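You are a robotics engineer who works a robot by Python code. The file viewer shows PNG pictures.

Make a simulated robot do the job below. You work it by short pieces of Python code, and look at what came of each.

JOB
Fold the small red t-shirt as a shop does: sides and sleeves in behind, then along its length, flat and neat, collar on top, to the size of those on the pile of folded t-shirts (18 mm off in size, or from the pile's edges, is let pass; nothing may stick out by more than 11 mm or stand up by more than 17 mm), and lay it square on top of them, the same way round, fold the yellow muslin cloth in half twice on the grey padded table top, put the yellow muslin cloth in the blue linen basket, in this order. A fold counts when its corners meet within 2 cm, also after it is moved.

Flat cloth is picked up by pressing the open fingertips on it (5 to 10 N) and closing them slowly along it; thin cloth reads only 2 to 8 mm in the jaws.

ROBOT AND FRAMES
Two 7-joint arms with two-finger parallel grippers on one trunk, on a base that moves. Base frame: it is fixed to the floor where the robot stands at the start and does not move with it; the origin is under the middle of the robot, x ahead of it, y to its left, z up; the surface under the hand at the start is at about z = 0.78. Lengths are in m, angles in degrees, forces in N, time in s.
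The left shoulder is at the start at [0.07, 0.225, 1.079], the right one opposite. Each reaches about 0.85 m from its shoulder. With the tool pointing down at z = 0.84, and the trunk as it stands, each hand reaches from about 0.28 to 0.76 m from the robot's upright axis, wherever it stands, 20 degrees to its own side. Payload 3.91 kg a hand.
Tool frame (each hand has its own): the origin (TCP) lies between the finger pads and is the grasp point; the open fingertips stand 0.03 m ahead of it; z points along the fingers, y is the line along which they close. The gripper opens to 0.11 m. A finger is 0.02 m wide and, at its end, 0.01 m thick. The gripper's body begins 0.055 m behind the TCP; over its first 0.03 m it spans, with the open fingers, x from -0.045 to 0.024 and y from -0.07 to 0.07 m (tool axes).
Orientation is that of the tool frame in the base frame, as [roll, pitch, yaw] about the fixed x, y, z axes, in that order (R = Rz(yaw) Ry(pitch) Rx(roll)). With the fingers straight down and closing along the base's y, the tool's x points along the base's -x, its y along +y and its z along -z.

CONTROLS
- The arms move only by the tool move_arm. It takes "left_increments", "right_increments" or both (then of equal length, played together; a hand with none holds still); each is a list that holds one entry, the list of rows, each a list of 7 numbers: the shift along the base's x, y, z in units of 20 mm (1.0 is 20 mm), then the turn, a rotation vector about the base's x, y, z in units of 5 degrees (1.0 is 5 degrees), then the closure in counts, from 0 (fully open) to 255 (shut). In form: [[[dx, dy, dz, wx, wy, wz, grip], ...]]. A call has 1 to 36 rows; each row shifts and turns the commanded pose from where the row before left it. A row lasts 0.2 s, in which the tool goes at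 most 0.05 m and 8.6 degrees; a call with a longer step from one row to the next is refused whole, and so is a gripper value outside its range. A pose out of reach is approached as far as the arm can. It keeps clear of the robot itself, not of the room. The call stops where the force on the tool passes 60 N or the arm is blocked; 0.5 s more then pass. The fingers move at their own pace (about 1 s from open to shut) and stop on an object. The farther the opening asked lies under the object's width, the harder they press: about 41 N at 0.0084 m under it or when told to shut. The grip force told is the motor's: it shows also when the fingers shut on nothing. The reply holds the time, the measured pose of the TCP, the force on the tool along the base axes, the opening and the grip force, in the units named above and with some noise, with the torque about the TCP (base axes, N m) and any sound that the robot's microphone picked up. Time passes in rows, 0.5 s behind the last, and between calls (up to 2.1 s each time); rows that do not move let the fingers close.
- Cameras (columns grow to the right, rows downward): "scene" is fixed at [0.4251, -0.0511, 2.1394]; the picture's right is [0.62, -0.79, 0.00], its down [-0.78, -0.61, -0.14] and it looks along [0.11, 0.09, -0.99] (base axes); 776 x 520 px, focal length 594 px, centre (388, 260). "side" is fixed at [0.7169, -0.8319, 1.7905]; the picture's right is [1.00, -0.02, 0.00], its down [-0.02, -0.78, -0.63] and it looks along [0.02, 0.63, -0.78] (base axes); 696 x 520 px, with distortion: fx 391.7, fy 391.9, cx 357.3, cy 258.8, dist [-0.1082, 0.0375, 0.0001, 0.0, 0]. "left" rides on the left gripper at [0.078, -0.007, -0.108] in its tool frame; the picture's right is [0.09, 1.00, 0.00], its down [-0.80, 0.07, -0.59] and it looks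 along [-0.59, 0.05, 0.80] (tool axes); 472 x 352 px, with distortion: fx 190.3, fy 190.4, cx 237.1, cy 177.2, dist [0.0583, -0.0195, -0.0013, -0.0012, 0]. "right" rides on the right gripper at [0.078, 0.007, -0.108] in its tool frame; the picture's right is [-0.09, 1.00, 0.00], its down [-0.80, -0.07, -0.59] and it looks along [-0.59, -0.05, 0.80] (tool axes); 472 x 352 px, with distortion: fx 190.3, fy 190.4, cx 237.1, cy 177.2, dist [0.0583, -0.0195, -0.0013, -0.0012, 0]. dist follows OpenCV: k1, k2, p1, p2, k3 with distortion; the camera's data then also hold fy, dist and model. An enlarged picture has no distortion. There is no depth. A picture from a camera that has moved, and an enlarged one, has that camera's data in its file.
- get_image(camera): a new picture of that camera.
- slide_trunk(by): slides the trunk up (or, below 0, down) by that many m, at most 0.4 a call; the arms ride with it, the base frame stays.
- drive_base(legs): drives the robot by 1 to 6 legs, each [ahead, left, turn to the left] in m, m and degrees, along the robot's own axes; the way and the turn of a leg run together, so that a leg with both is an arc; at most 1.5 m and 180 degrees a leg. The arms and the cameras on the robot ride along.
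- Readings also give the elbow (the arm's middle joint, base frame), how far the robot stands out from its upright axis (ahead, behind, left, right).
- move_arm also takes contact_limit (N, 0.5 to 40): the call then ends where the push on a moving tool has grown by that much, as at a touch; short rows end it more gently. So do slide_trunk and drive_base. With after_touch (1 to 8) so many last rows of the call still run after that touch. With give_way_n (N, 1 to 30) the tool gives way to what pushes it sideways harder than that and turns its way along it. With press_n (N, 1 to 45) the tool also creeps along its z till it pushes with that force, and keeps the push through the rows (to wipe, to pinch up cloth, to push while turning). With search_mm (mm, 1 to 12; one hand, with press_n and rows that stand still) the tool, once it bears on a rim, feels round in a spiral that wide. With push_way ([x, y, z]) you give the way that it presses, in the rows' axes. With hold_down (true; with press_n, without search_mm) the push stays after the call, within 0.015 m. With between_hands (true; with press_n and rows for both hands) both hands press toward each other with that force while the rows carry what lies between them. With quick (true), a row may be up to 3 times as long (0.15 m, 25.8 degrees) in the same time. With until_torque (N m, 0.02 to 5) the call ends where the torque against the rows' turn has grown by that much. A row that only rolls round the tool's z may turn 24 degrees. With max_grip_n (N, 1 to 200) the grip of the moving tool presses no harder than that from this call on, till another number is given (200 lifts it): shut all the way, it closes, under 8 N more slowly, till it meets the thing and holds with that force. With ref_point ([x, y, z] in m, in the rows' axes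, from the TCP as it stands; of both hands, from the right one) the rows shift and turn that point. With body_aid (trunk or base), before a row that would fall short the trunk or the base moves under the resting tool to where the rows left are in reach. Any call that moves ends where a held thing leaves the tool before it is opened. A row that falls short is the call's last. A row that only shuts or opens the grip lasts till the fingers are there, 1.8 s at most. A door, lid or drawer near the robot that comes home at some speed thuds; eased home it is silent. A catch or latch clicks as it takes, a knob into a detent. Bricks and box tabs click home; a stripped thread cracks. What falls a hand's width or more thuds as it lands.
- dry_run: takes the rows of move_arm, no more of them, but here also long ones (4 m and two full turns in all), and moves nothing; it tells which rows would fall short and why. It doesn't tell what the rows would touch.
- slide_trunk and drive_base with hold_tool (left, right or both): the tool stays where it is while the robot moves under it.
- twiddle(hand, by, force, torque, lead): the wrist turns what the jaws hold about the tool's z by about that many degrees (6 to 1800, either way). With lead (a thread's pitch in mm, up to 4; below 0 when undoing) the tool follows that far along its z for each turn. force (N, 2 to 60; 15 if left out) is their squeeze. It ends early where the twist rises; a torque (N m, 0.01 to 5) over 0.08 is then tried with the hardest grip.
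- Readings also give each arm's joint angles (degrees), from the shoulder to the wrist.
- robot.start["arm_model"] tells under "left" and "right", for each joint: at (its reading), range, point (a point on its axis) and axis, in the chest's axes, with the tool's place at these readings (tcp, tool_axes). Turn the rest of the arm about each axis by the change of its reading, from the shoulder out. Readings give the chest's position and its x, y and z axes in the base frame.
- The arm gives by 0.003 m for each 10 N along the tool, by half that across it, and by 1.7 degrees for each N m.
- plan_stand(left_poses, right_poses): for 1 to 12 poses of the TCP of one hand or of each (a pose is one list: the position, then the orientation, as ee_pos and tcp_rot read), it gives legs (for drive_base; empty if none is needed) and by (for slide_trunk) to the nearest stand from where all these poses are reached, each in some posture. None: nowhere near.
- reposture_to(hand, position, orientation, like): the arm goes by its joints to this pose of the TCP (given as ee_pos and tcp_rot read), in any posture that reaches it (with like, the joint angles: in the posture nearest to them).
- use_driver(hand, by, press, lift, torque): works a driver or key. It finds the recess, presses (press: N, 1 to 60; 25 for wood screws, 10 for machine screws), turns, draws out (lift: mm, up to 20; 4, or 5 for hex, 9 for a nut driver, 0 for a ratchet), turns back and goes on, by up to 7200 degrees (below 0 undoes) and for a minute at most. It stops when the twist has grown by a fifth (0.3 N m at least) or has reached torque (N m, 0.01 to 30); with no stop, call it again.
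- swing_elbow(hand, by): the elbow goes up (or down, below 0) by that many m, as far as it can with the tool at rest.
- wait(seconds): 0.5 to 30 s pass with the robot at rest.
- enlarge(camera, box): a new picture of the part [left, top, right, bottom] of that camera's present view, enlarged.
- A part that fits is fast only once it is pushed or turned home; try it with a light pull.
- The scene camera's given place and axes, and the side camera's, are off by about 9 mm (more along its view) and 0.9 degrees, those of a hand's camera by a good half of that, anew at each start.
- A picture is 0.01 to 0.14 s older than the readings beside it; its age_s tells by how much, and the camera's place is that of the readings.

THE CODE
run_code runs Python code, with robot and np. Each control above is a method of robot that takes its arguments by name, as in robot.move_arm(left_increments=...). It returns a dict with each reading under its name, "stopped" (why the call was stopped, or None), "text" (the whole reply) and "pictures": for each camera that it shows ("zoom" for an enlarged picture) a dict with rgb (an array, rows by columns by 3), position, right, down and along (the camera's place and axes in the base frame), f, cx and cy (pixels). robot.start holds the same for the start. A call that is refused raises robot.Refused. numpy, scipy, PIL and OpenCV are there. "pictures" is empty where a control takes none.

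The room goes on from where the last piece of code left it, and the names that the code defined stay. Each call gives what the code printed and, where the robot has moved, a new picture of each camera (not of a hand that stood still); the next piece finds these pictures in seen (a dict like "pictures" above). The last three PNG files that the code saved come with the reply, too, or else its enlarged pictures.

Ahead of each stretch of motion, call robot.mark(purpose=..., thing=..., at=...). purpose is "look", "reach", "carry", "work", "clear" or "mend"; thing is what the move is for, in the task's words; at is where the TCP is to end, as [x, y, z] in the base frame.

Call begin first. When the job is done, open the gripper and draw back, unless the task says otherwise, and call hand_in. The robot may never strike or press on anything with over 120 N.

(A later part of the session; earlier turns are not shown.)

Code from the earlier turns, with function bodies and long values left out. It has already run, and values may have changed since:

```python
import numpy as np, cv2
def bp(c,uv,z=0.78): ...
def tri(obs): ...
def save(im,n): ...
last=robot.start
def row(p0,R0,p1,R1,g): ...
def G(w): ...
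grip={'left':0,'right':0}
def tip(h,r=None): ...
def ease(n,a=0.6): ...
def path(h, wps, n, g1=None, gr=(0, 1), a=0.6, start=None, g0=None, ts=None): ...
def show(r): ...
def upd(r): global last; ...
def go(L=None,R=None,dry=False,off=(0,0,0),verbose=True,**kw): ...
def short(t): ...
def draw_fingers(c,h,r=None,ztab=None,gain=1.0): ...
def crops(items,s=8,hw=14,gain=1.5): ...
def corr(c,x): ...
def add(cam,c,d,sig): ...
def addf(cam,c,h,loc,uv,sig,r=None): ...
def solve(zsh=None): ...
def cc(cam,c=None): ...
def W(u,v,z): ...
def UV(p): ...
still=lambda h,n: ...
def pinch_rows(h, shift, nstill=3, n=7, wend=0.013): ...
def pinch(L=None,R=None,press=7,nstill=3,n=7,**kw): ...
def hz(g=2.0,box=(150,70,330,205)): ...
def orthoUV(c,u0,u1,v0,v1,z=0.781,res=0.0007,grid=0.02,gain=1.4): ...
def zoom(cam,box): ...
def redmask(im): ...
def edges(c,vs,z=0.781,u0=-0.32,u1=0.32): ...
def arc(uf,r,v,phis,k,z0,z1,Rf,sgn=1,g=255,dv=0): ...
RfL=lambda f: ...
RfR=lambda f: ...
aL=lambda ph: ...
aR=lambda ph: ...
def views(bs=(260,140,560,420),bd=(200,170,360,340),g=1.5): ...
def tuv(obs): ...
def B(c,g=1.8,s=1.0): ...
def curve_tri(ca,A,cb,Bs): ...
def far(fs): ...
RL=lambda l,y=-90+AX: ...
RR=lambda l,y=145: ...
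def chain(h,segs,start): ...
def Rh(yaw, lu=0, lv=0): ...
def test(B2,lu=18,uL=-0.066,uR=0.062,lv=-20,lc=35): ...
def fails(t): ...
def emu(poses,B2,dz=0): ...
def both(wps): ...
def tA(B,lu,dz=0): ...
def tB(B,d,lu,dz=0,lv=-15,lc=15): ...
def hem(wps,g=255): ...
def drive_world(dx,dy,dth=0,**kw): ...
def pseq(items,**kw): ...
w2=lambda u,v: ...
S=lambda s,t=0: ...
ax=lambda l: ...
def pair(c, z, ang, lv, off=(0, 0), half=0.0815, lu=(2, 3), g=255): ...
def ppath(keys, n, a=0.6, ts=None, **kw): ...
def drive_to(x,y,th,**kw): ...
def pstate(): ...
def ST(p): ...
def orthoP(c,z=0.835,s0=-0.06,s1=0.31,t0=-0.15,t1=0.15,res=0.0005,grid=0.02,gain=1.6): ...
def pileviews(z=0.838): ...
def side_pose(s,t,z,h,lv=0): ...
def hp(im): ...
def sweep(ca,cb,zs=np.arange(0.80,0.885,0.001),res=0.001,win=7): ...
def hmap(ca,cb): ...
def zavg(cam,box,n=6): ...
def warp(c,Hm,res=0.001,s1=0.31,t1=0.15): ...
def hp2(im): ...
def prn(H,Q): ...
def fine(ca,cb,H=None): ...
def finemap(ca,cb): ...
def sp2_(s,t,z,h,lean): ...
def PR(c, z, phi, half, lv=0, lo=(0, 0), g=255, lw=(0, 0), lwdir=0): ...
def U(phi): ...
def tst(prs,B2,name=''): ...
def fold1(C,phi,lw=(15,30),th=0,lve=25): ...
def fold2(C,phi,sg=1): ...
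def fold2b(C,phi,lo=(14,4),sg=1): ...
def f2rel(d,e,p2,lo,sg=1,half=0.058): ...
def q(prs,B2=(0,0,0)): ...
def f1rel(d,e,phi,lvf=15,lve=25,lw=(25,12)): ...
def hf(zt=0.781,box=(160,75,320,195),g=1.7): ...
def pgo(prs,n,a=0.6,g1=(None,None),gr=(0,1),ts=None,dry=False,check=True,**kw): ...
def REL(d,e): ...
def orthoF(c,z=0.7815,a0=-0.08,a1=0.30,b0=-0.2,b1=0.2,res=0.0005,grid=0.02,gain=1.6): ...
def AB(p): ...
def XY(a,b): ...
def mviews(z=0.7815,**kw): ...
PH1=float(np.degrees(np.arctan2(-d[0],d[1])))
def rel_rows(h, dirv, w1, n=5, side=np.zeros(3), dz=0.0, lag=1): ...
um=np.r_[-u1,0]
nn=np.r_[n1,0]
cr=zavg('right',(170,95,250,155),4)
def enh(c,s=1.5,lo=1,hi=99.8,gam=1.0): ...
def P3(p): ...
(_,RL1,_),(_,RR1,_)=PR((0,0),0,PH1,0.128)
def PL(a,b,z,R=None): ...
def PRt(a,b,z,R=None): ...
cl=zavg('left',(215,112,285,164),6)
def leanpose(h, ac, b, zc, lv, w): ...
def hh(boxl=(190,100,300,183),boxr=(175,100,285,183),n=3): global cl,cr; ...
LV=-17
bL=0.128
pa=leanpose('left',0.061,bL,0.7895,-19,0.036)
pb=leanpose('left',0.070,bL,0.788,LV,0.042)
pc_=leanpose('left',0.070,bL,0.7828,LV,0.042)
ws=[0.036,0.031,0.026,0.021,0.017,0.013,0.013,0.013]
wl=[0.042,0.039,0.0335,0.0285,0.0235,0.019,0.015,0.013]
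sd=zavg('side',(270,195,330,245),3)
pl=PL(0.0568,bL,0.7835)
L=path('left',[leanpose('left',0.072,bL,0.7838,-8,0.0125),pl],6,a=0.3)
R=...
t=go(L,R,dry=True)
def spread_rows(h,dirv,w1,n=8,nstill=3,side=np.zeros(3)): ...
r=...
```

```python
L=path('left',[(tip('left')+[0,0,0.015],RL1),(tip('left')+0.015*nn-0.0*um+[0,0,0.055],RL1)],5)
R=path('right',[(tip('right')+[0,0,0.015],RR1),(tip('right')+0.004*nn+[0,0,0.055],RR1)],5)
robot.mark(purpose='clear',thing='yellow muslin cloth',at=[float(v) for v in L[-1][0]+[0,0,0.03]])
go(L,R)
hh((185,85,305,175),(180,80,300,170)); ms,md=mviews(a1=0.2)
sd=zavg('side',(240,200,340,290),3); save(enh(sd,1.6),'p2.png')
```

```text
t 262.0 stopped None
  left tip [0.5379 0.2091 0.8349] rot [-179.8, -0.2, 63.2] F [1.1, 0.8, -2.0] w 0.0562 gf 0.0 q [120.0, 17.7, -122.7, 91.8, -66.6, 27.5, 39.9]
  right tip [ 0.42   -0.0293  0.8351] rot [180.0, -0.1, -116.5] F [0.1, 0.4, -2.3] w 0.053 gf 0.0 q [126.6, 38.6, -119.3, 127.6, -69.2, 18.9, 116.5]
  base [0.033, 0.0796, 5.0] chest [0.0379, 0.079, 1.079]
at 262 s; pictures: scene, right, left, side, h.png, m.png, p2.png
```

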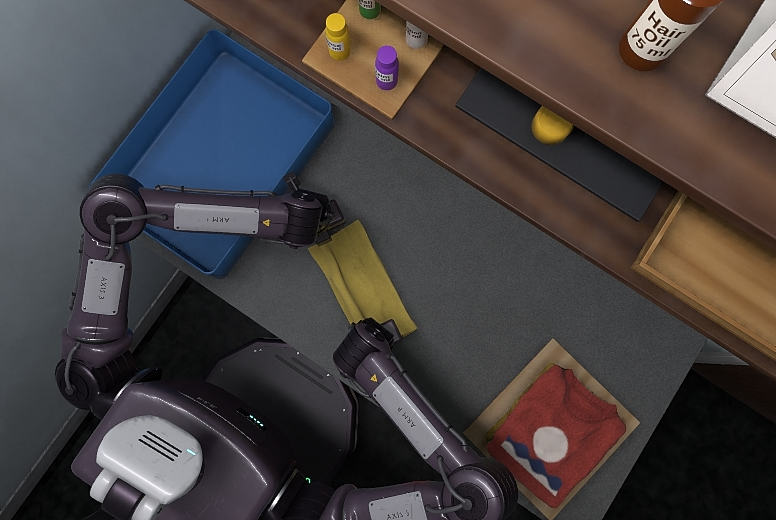

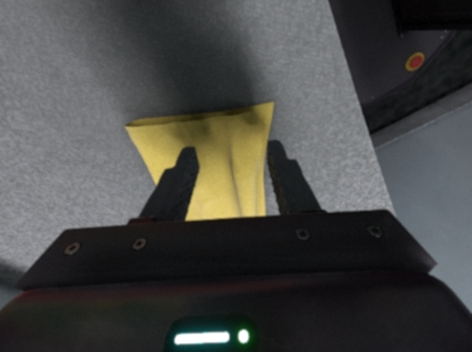

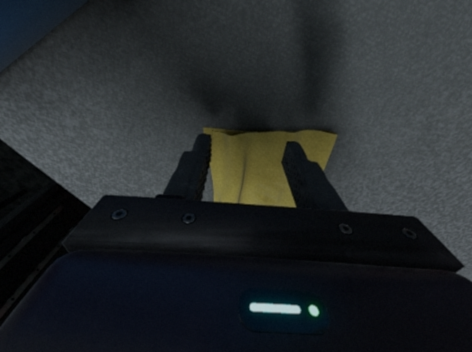

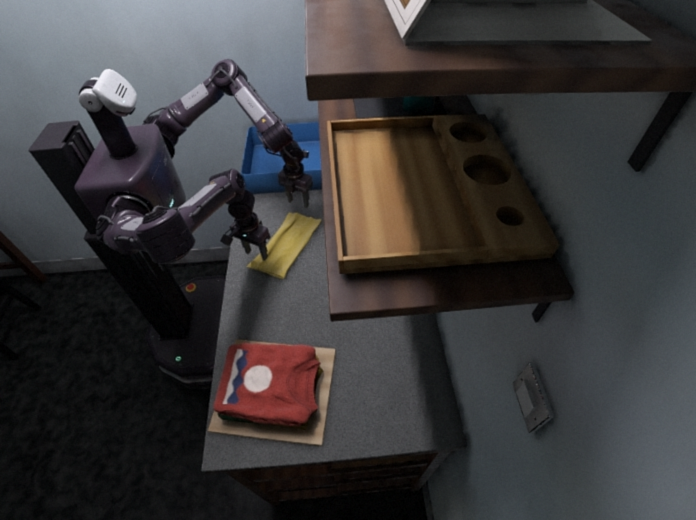

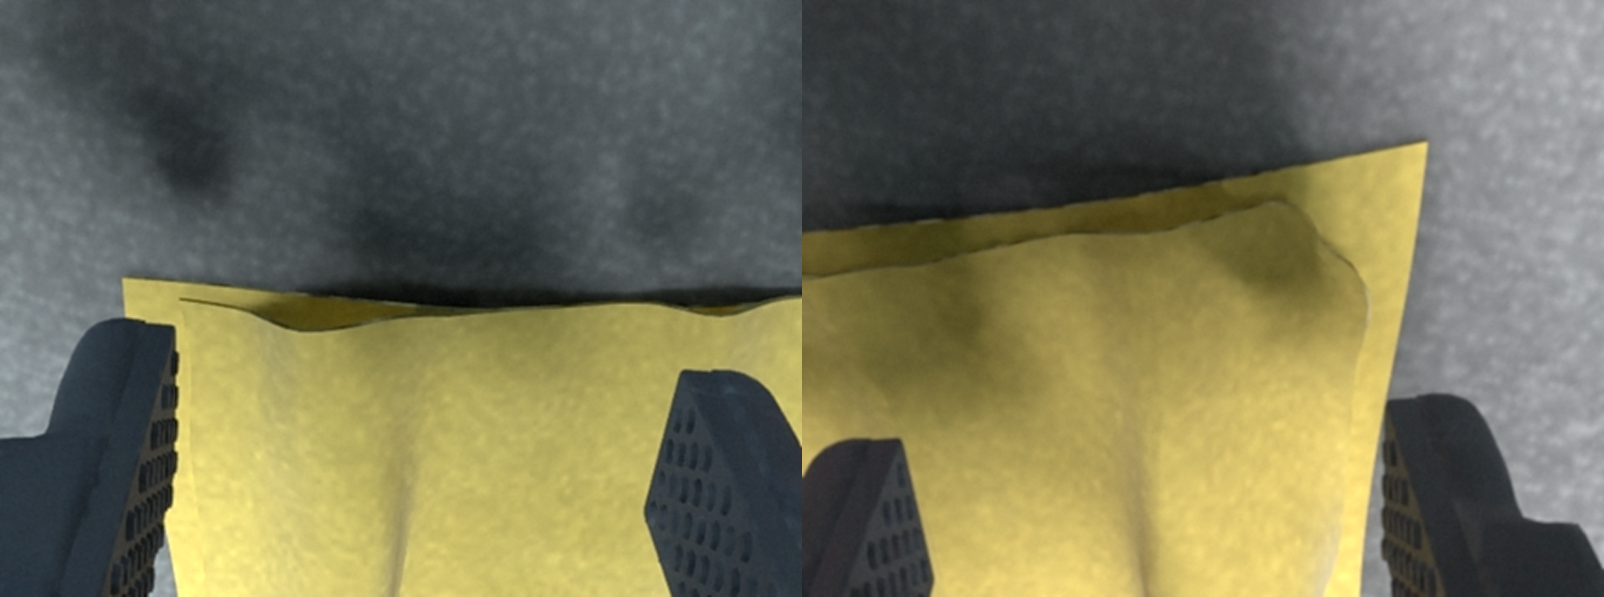

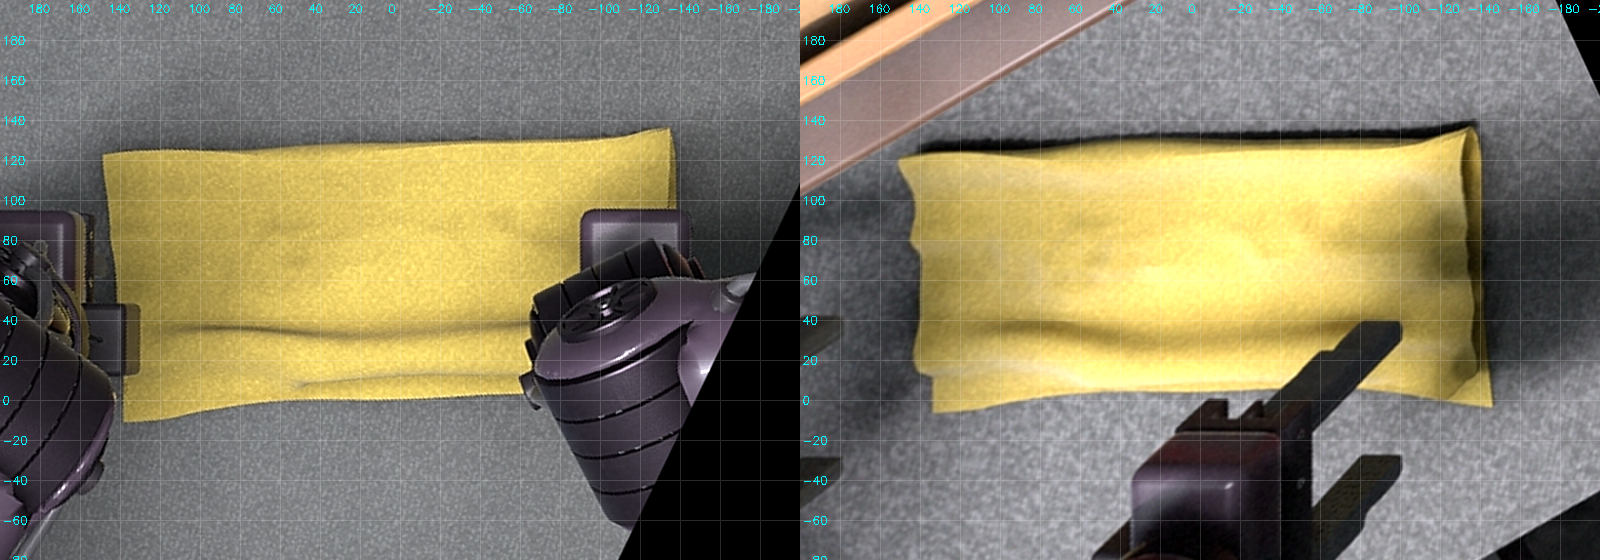

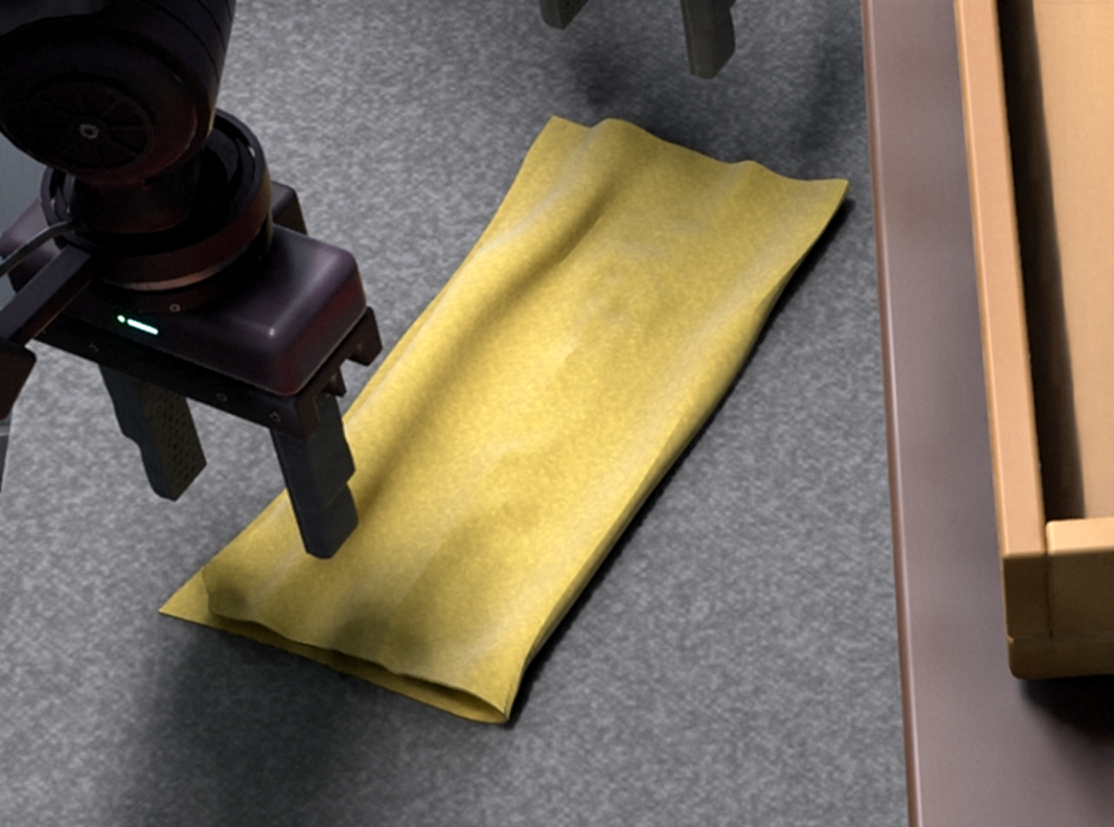

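```python
k=1.7
print('L lower',P3(bp(cl,(123/k,279/k),0.7815)),'L upper',P3(bp(cl,(180/k,299/k),0.784)))
print('R lower',P3(bp(cr,((1428-802)/k,141/k),0.7815)))
for nm,a_,b_ in (('R up corner',(1367-802,292),(203,568)),('R up corner b',(1355-802,265),(203,568)),('R bend',(1282-802,201),(211,612))):
    P,e=tri([(cr,np.array(a_)/k),(sd,np.array(b_)/1.6)]); print(nm,P3(P),e)
# outline of the strip from the scene camera
o=orthoF(ms,0.783,a0=-0.04,a1=0.17,res=0.0005,grid=0,gain=1).astype(int)
mk=((o[...,0]>90)&(o[...,1]>80)&(o[...,2]<0.7*o[...,1])).astype(np.uint8)
for a_ in (-0.005,0.005,0.015,0.03,0.05,0.07,0.09,0.105,0.115,0.122,0.13):
    w=np.where(mk[int((0.17-a_)/0.0005)])[0]
    if len(w): print('a',a_,'b %.4f %.4f'%(0.2-w[0]*0.0005,0.2-w[-1]*0.0005))
for b_ in (0.135,0.12,0.10,0.08,0.04,0,-0.04,-0.06,-0.1,-0.12,-0.133):
    w=np.where(mk[:,int((0.2-b_)/0.0005)])[0]
    if len(w): print('b',b_,'a %.4f %.4f'%(0.17-w[-1]*0.0005,0.17-w[0]*0.0005))
```

```text
L lower [-0.0076  0.1373  0.7815] L upper [0.0014 0.1359 0.784 ]
R lower [-0.0045 -0.1453  0.7815]
R up corner [ 0.0047 -0.1267  0.7877] [array([-0.1,  0.6]), array([-0. ,  0.3])]
R up corner b [ 0.0074 -0.1309  0.7923] [array([-2.2,  7. ]), array([-2. ,  2.1])]
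R bend [ 0.016  -0.1395  0.7831] [array([ 0.3, -0.6]), array([ 0.3, -0.1])]
a -0.005 b 0.1375 0.0980
a 0.005 b 0.1355 -0.0615
a 0.015 b 0.1295 -0.0650
a 0.03 b 0.1265 -0.0625
a 0.05 b 0.1270 -0.0660
a 0.07 b 0.1350 -0.0895
a 0.09 b 0.1445 -0.0895
a 0.105 b 0.1460 -0.1335
a 0.115 b 0.1475 -0.1345
a 0.122 b 0.1475 -0.1345
a 0.13 b -0.0680 -0.1350
b 0.135 a -0.0105 0.1240
b 0.12 a -0.0090 0.1245
b 0.1 a -0.0055 0.1245
b 0.08 a -0.0015 0.1240
b 0.04 a 0.0010 0.1270
b 0 a 0.0010 0.1280
b -0.04 a 0.0030 0.1290
b -0.06 a 0.0035 0.1295
b -0.1 a 0.0965 0.1305
b -0.12 a 0.0965 0.1335
b -0.133 a 0.0970 0.1350
at 262 s; pictures: none, as the robot has not moved
```

```python
c1=zavg('right',(228,88,288,133),8); s1=zavg('side',(243,250,273,275),8); 
def enh2(c,s,lo=2,hi=99.5):
    im=c['rgb'].astype(float); g=im[...,:2].mean(2); a,b=np.percentile(g,[lo,hi]); g=np.clip((g-a)/(b-a),0,1)*255
    g=cv2.createCLAHE(3.0,(4,4)).apply(g.astype(np.uint8))
    return cv2.resize(np.dstack([g,g,g]),None,fx=s,fy=s,interpolation=cv2.INTER_CUBIC)
save(np.hstack([enh(c1,1.7),enh2(c1,1.7)]),'h.png'); save(np.hstack([enh(s1,1.2),enh2(s1,1.2)]),'p2.png')
```

```text
at 262 s; pictures: h.png, p2.png
```

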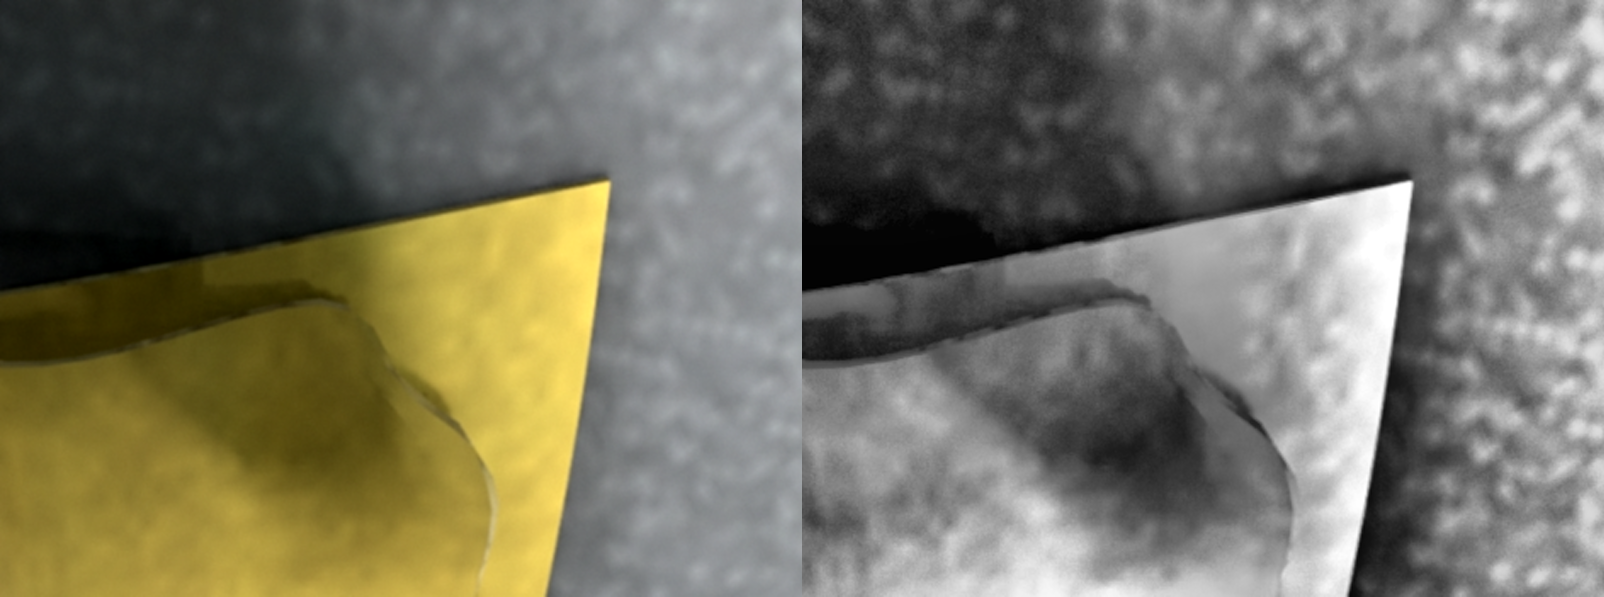

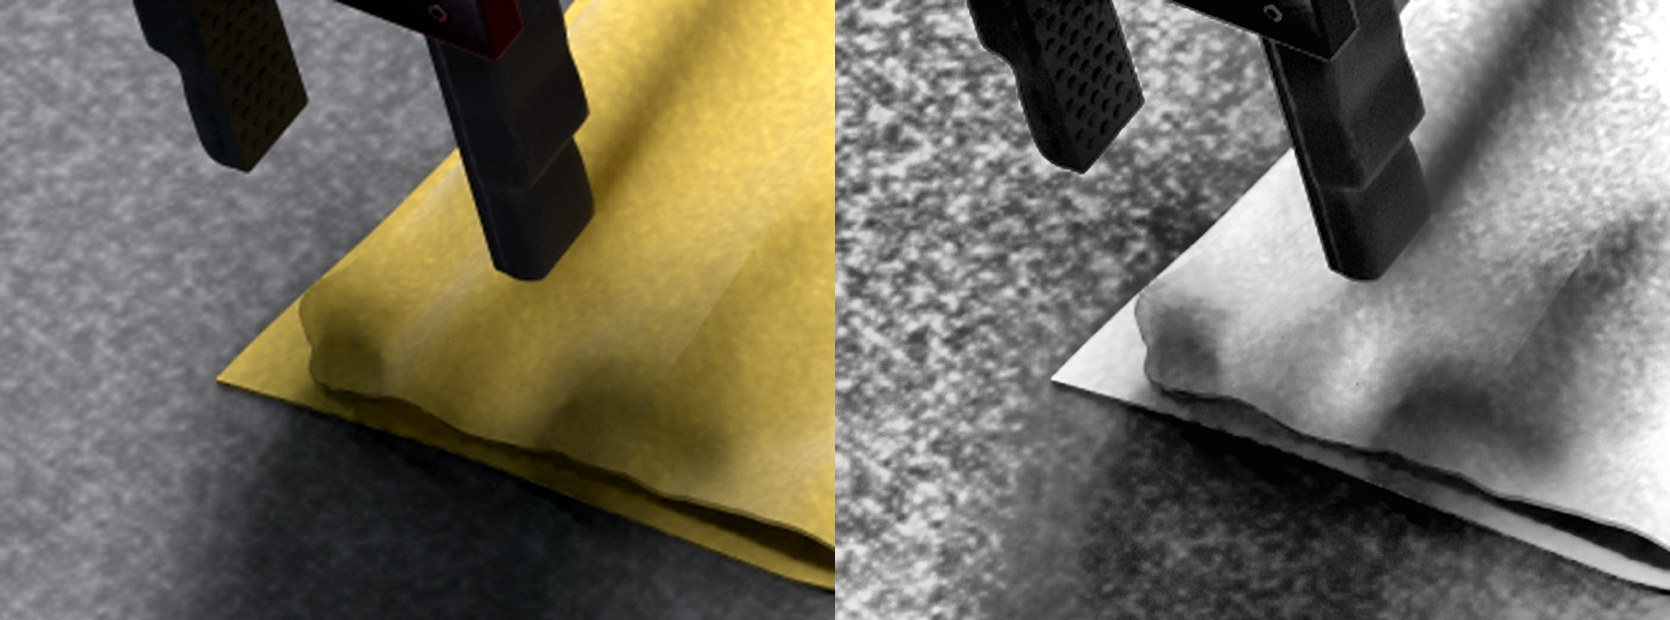

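```python
dg=np.array([np.cos(np.radians(40)),np.sin(np.radians(40))]); cR=np.array([-0.0045,-0.1453]); w0=0.034
cen=cR+(0.006+w0/2)*dg
Rd=PR((0,0),0,PH1+40,0.128,1.6)[1][1]
R=path('right',[PRt(cen[0],cen[1],0.80,Rd),PRt(cen[0],cen[1],0.7905,Rd)],8,g1=G(w0),gr=(0,0.5))
t=go(None,R,dry=True); print(short(t))
if not fails(t):
    robot.mark(purpose='mend',thing='yellow muslin cloth',at=[float(v) for v in R[-1][0]+[0,0,0.03]])
    go(None,R)
    c=zoom('right',(185,100,295,183)); save(cv2.resize(draw_fingers(c,'right',ztab=0.782,gain=2.0),None,fx=2.2,fy=2.2,interpolation=cv2.INTER_CUBIC),'h.png')
```

```text
OK
t 264.1 stopped None
  left tip [0.5379 0.209  0.8346] rot [-179.8, -0.2, 63.2] F [1.4, -0.6, -1.8] w 0.0562 gf 0.1 q [120.1, 17.7, -122.7, 91.8, -66.6, 27.6, 39.9]
  right tip [ 0.396  -0.0271  0.7901] rot [-178.8, 0.2, -76.4] F [1.4, -0.2, 0.0] w 0.0339 gf 0.0 q [124.1, 36.8, -124.9, 132.4, -62.4, 10.0, 81.5]
  base [0.033, 0.0797, 5.0] chest [0.0379, 0.079, 1.0782]
at 264 s; pictures: scene, right, side, h.png
```

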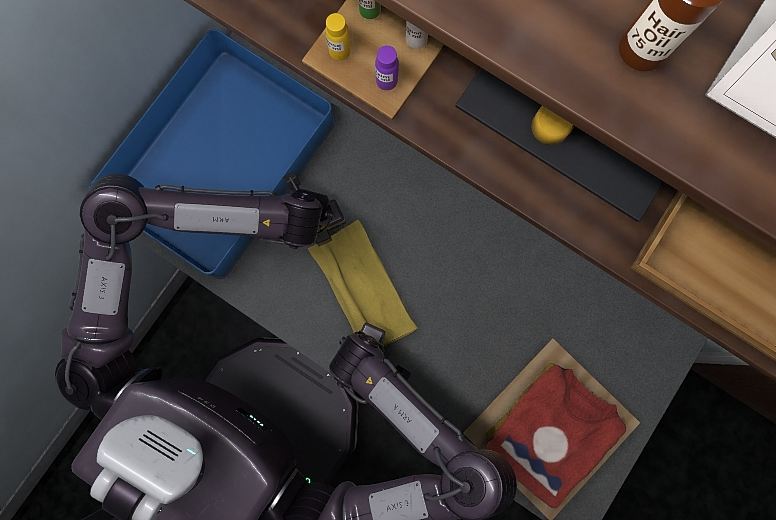

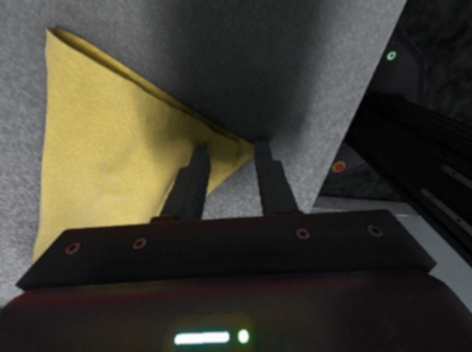

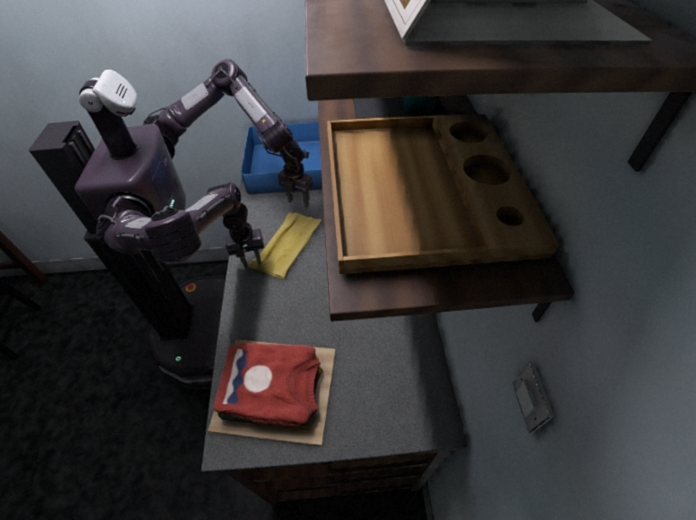

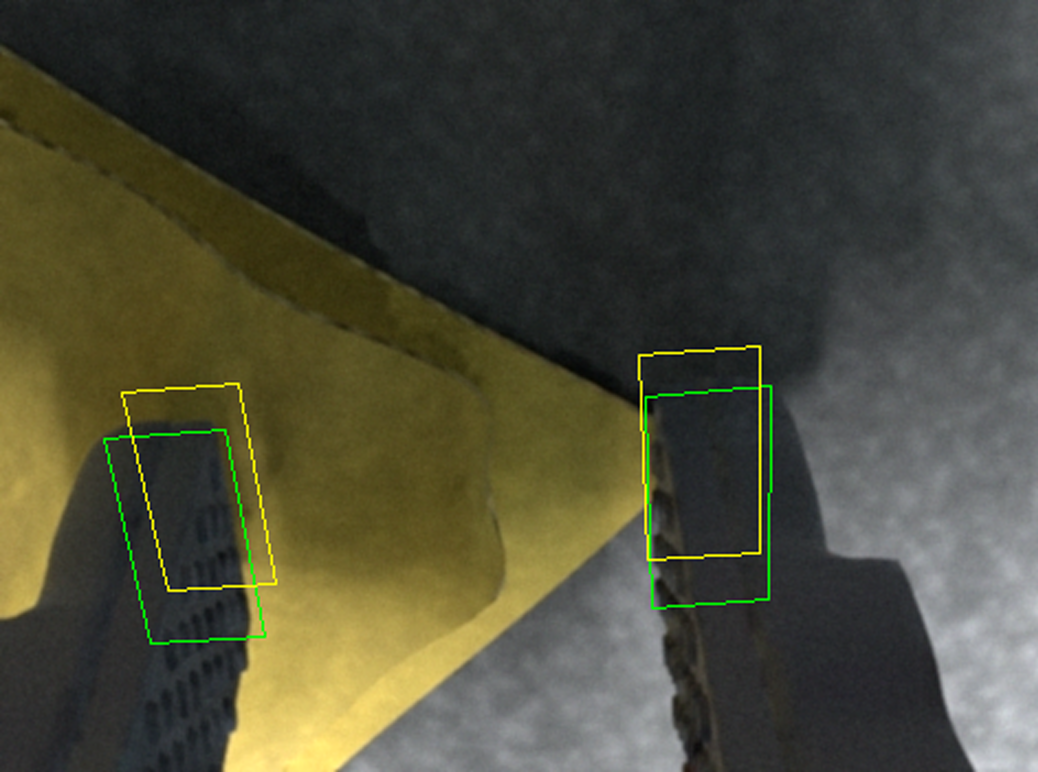

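```python
go(None,path('right',[PRt(cen[0],cen[1],0.7828,Rd)],2,a=0.2))
dv=np.r_[U(PH1+40),0]
r=upd(robot.move_arm(right_increments=spread_rows('right',dv,0.0218,3,nstill=3),press_n=5,push_way=[0,0,-1])); grip['right']=G(0.0218); show(r)
c=zoom('right',(185,100,295,183)); save(cv2.resize(draw_fingers(c,'right',gain=2.2),None,fx=2.2,fy=2.2,interpolation=cv2.INTER_CUBIC),'h.png')
ms,md=mviews(a1=0.2)
```

```text
t 264.7 stopped None
  left tip [0.5379 0.2091 0.8347] rot [-179.8, -0.2, 63.2] F [1.3, -0.6, -1.5] w 0.0562 gf 0.0 q [120.1, 17.7, -122.7, 91.8, -66.6, 27.6, 39.9]
  right tip [ 0.3968 -0.027   0.783 ] rot [-178.2, -0.1, -76.5] F [0.4, 0.8, 0.4] w 0.0339 gf 0.0 q [123.1, 36.4, -125.4, 132.3, -62.0, 8.1, 81.7]
  base [0.033, 0.0796, 5.0] chest [0.0378, 0.0791, 1.0782]
t 267.2 stopped None
  left tip [0.5379 0.2092 0.8346] rot [-179.8, -0.2, 63.2] F [0.8, -0.4, -2.0] w 0.0562 gf 0.2 q [120.1, 17.7, -122.7, 91.8, -66.6, 27.6, 39.9]
  right tip [ 0.3918 -0.0281  0.7822] rot [-177.9, 0.0, -76.5] F [4.0, 1.6, 3.5] w 0.0215 gf 0.8 q [123.0, 36.9, -125.3, 133.6, -62.1, 7.3, 82.3]
  base [0.033, 0.0797, 5.0] chest [0.0378, 0.0792, 1.0782]
at 267 s; pictures: scene, right, side, h.png, m.png
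```

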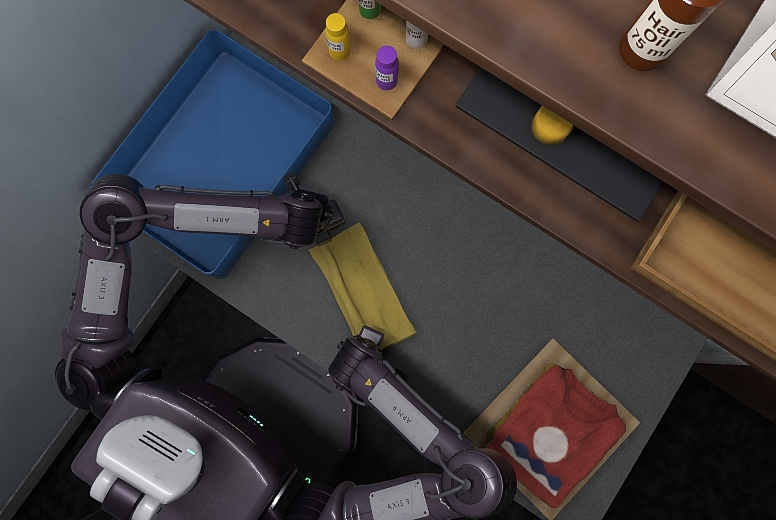

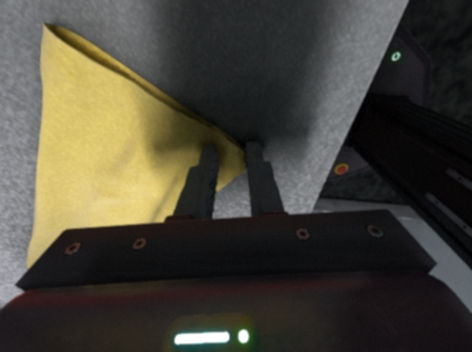

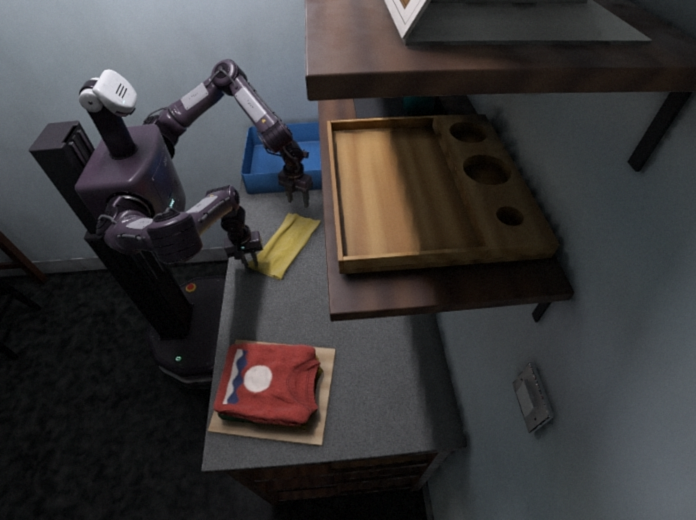

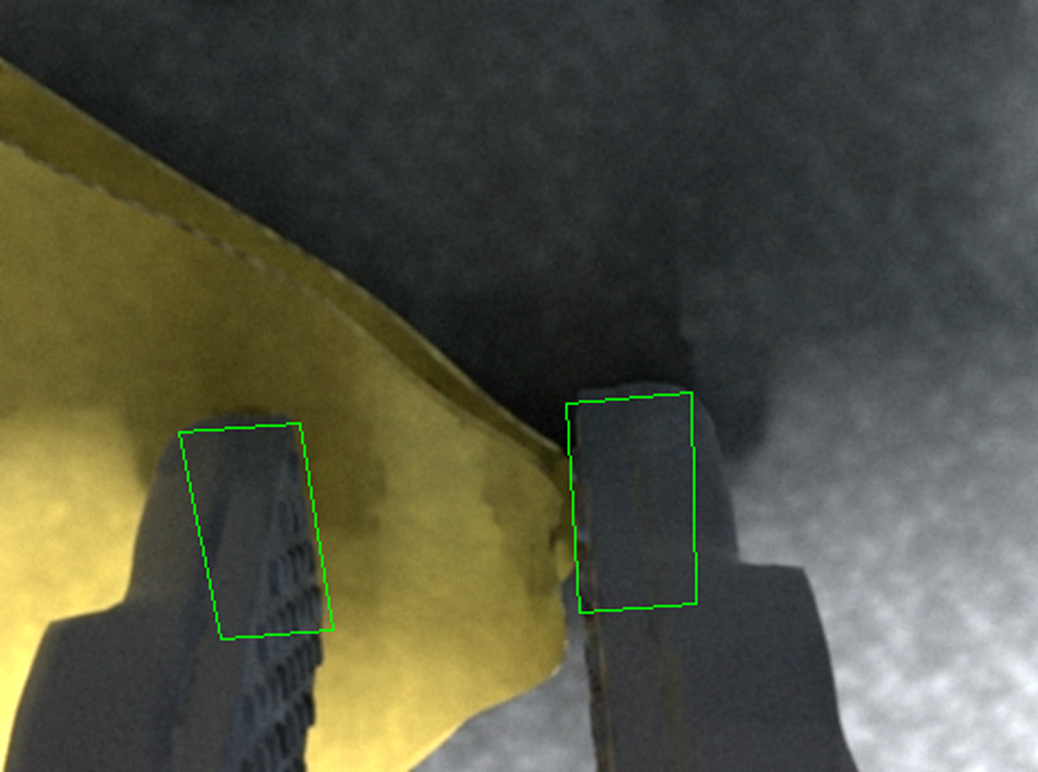

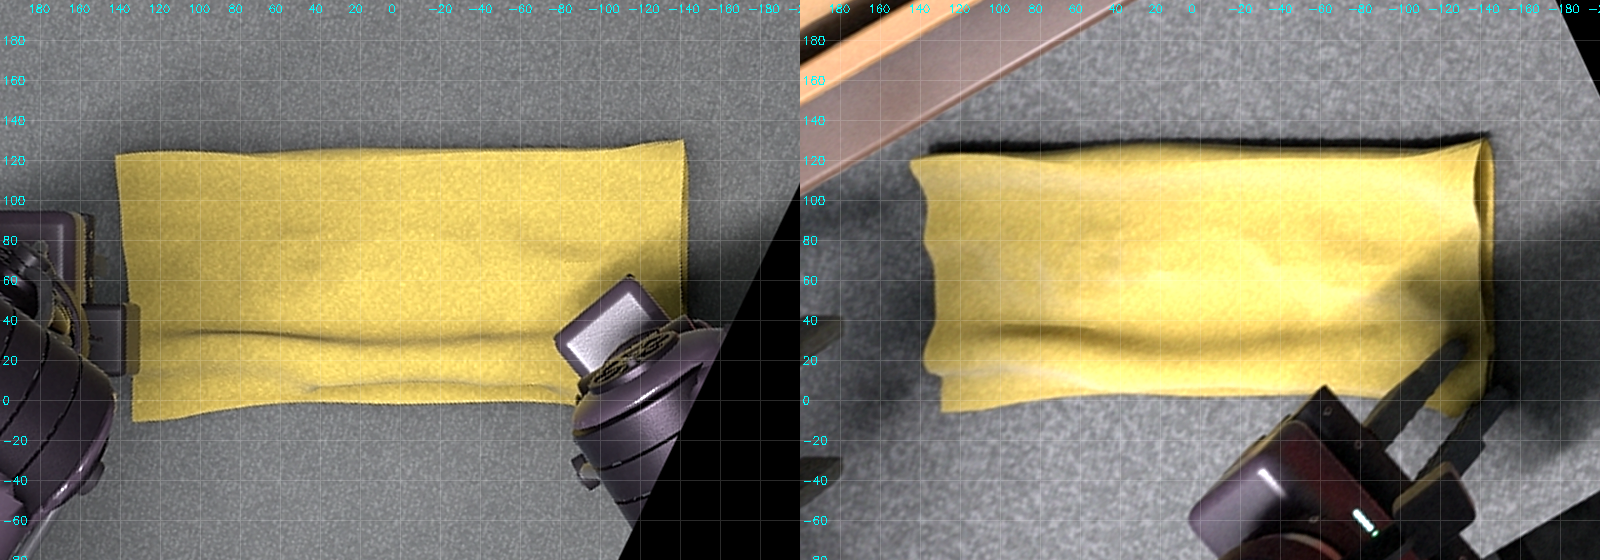

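```python
Rd2=PR((0,0),0,PH1+55,0.128,0)[1][1]
R=path('right',[(tip('right')+[0,0,0.015],Rd),PRt(0.035,-0.105,0.835,Rd2)],6,g1=G(0.056),gr=(0.4,1))
robot.mark(purpose='clear',thing='yellow muslin cloth',at=[float(v) for v in R[-1][0]+[0,0,0.03]])
go(None,R)
c1=zavg('right',(205,70,305,145),5); s1=zavg('side',(240,248,280,280),4)
save(np.hstack([enh(c1,1.7),enh2(c1,1.7)]),'h.png'); save(enh(s1,1.4),'p2.png'); ms,md=mviews(a1=0.2)
```

```text
t 268.7 stopped None
  left tip [0.5379 0.2092 0.8346] rot [-179.8, -0.2, 63.2] F [0.9, -0.1, -2.0] w 0.0562 gf 0.1 q [120.1, 17.7, -122.7, 91.9, -66.6, 27.5, 39.9]
  right tip [ 0.4271 -0.0146  0.8339] rot [179.5, 0.1, -61.5] F [-1.1, -0.5, -2.5] w 0.0558 gf 0.0 q [128.9, 33.9, -122.4, 125.0, -64.9, 21.1, 63.0]
  base [0.033, 0.0796, 5.0] chest [0.0379, 0.0793, 1.0783]
at 269 s; pictures: scene, right, side, h.png, p2.png, m.png
```

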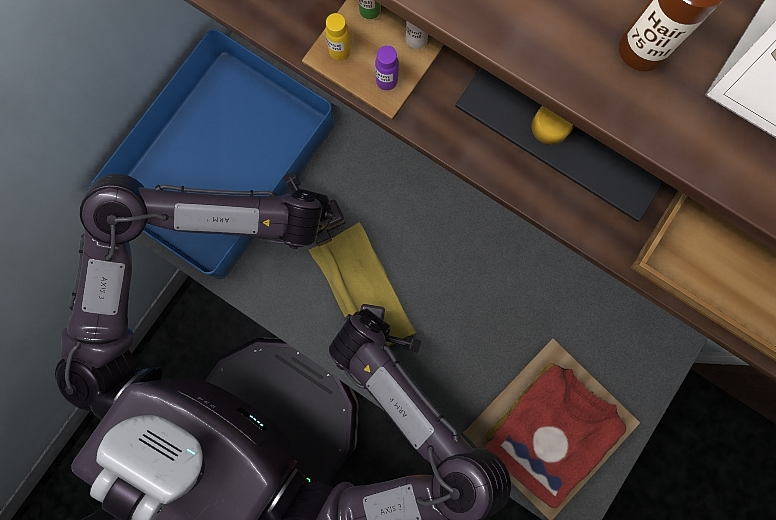

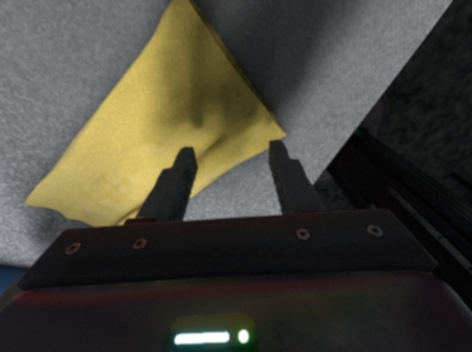

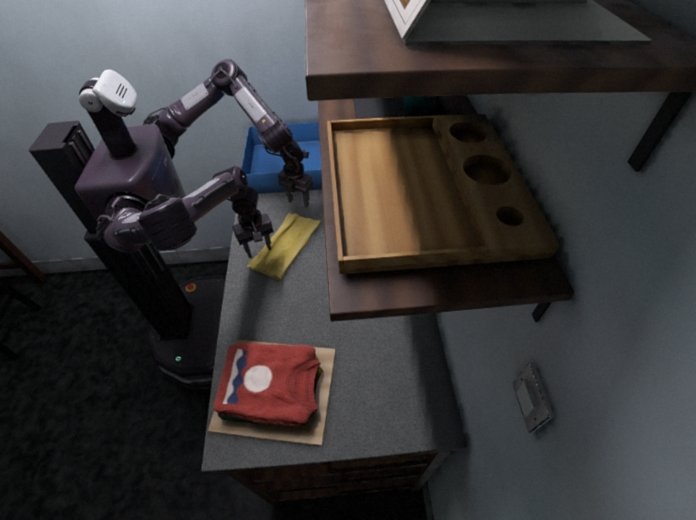

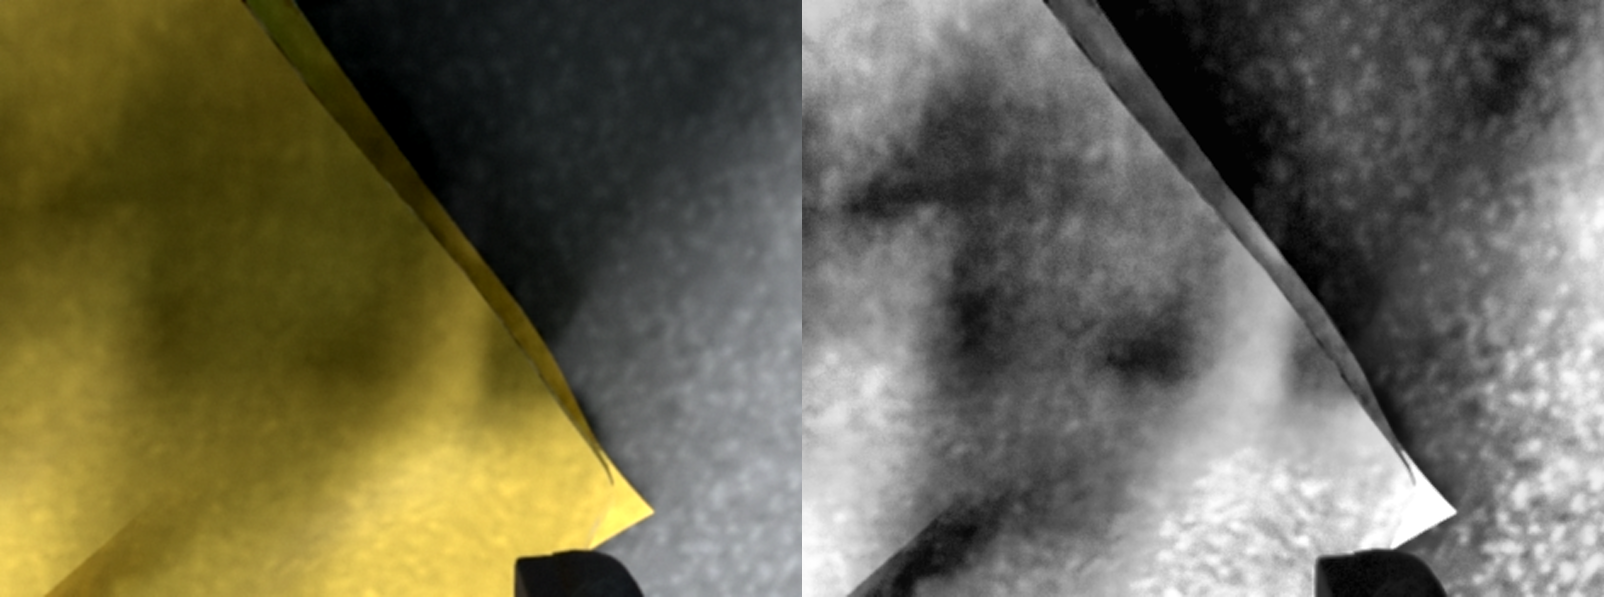

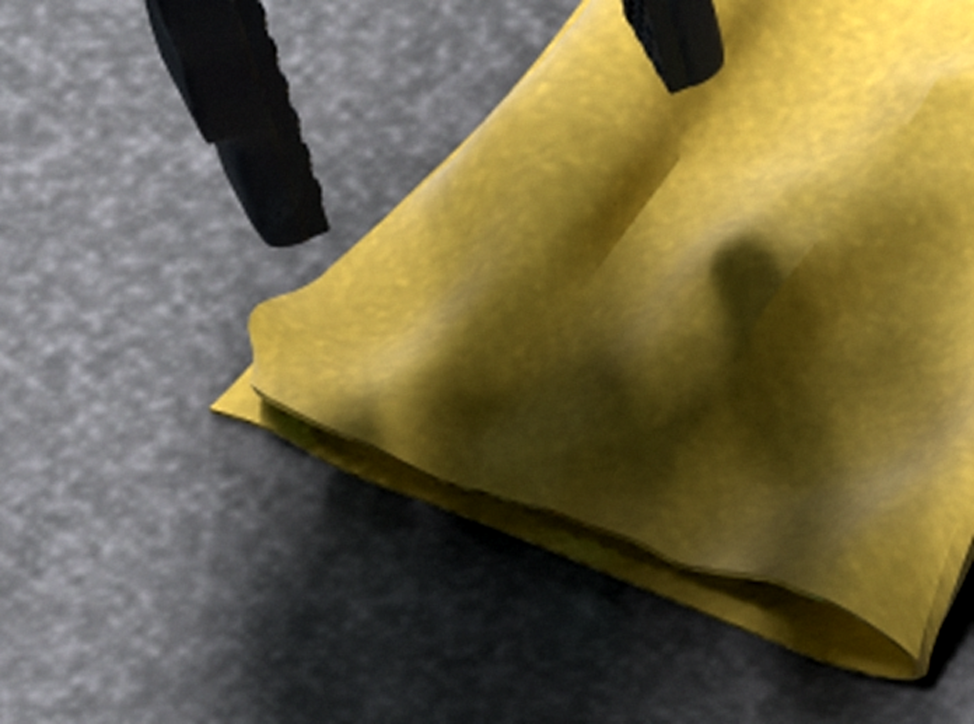

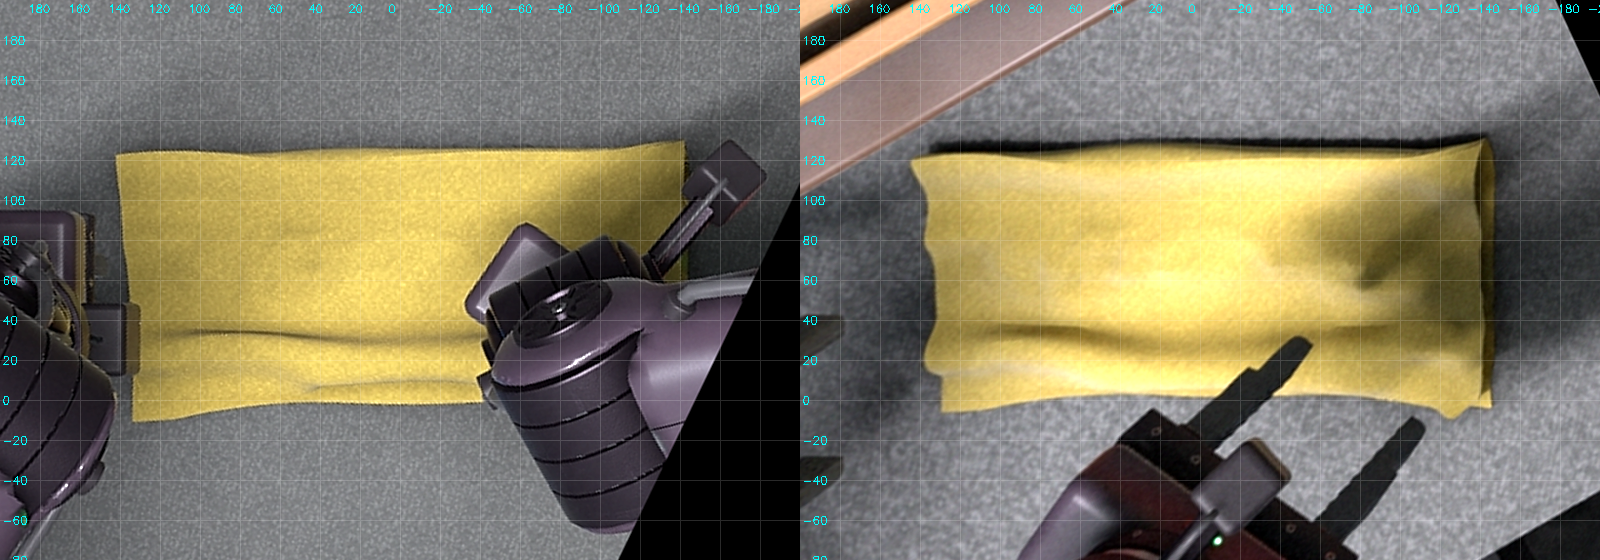

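```python
PH2=PH1+90+1.2
aL_,aR_=0.006,0.113; C2=XY((aL_+aR_)/2,-0.0033); H2=(aR_-aL_)/2
for lo in ((10,7),(11,9),(13,10)):
    prs=[PR(C2,0.83,PH2,H2,0,lo),PR(C2,0.78,PH2,H2,0,lo),PR(C2,0.93,PH2,H2,0,lo),PR((0.56,0.08),0.93,35,H2,10,lo),PR((0.62,0.13),0.92,5,H2,20,lo),PR((0.47,0.12),0.80,5,H2,40,lo),PR((0.43,0.115),0.82,5,H2,35,lo)]
    t=go([p[0] for p in prs],[p[1] for p in prs],dry=True); print(lo,short(t),fails(t))
```

```text
(10, 7) OK {}
(11, 9) OK {}
(13, 10) OK {}
at 269 s; pictures: scene, side
```

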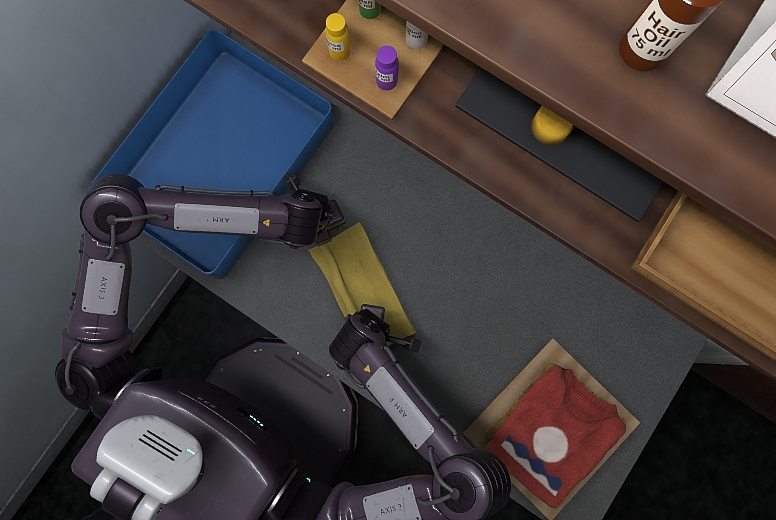

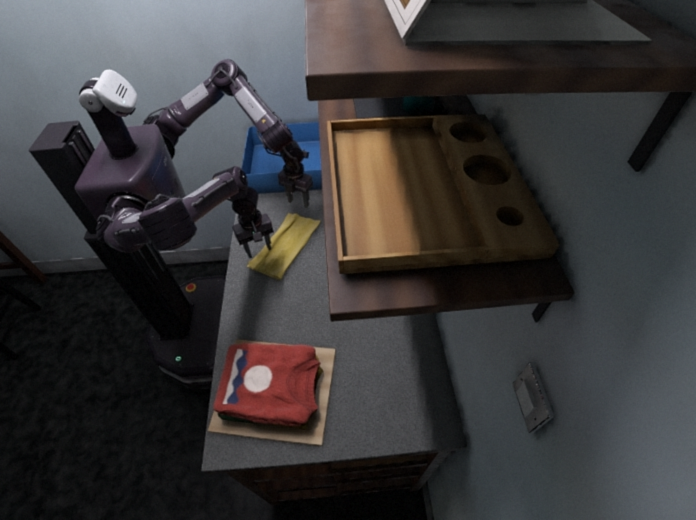

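```python
LO=(10,7)
def hand_pts(p,R):
    g=[]
    for zz in (0.085,0.10,0.115,0.14):
        for xx in (-0.045,0.024):
            for yy in np.linspace(-0.07,0.07,8): g.append([xx if abs(yy)<0.03 or xx>0 else -0.026,yy,-zz])
    for zz in (0.16,0.2,0.24,0.28):
        for an in np.radians(np.arange(0,360,30)): g.append([0.055*np.cos(an),0.055*np.sin(an),-zz])
    g.append([0.095,0,-0.14])
    return p+R.apply(np.array(g))
def clear(L,R): return min(np.linalg.norm(hand_pts(l[0],l[1])[:,None]-hand_pts(r[0],r[1])[None],axis=2).min() for l,r in zip(L,R))
pe=PR(C2,0.797,PH2,H2,0,LO); pm=PR(C2,0.825,PH2,H2,0,LO)
ml=PR(XY(0,0),0,PH1+55,0,0,(6,0))[0][1]; mr=PR(XY(0,0),0,PH1+80,0,0,(0,5))[1][1]
L=path('left',[PL(-0.005,0.07,0.84,ml),PL(0.002,0.004,0.822,pm[0][1]),pe[0][:2]],17,ts=[0.45,0.82,1],g1=G(0.056))
R=path('right',[PRt(0.10,-0.05,0.838,mr),PRt(0.116,-0.005,0.822,pm[1][1]),pe[1][:2]],17,ts=[0.45,0.82,1],g1=G(0.056))
print('clear',clear(L,R)); t=go(L,R,dry=True); print(short(t),fails(t))
if not fails(t) and clear(L,R)>0.02:
    robot.mark(purpose='reach',thing='yellow muslin cloth',at=[float(v) for v in pe[0][0]+[0,0,0.015]])
    go(L,R)
    hf(zt=0.783,box=(165,85,315,197),g=2.2)
```

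```text
clear 0.043170465160965794
OK {}
Traceback (most recent call last):
  File "code119", line 19, in <module>
    go(L,R)
    ~~^^^^^
  File "code8", line 48, in go
    r=upd(robot.move_arm(**a,**kw))
          ~~~~~~~~~~~~~~^^^^^^^^^^
Refused: row 7 steps farther than a row can; nothing moved
at 269 s; pictures: scene, side
```

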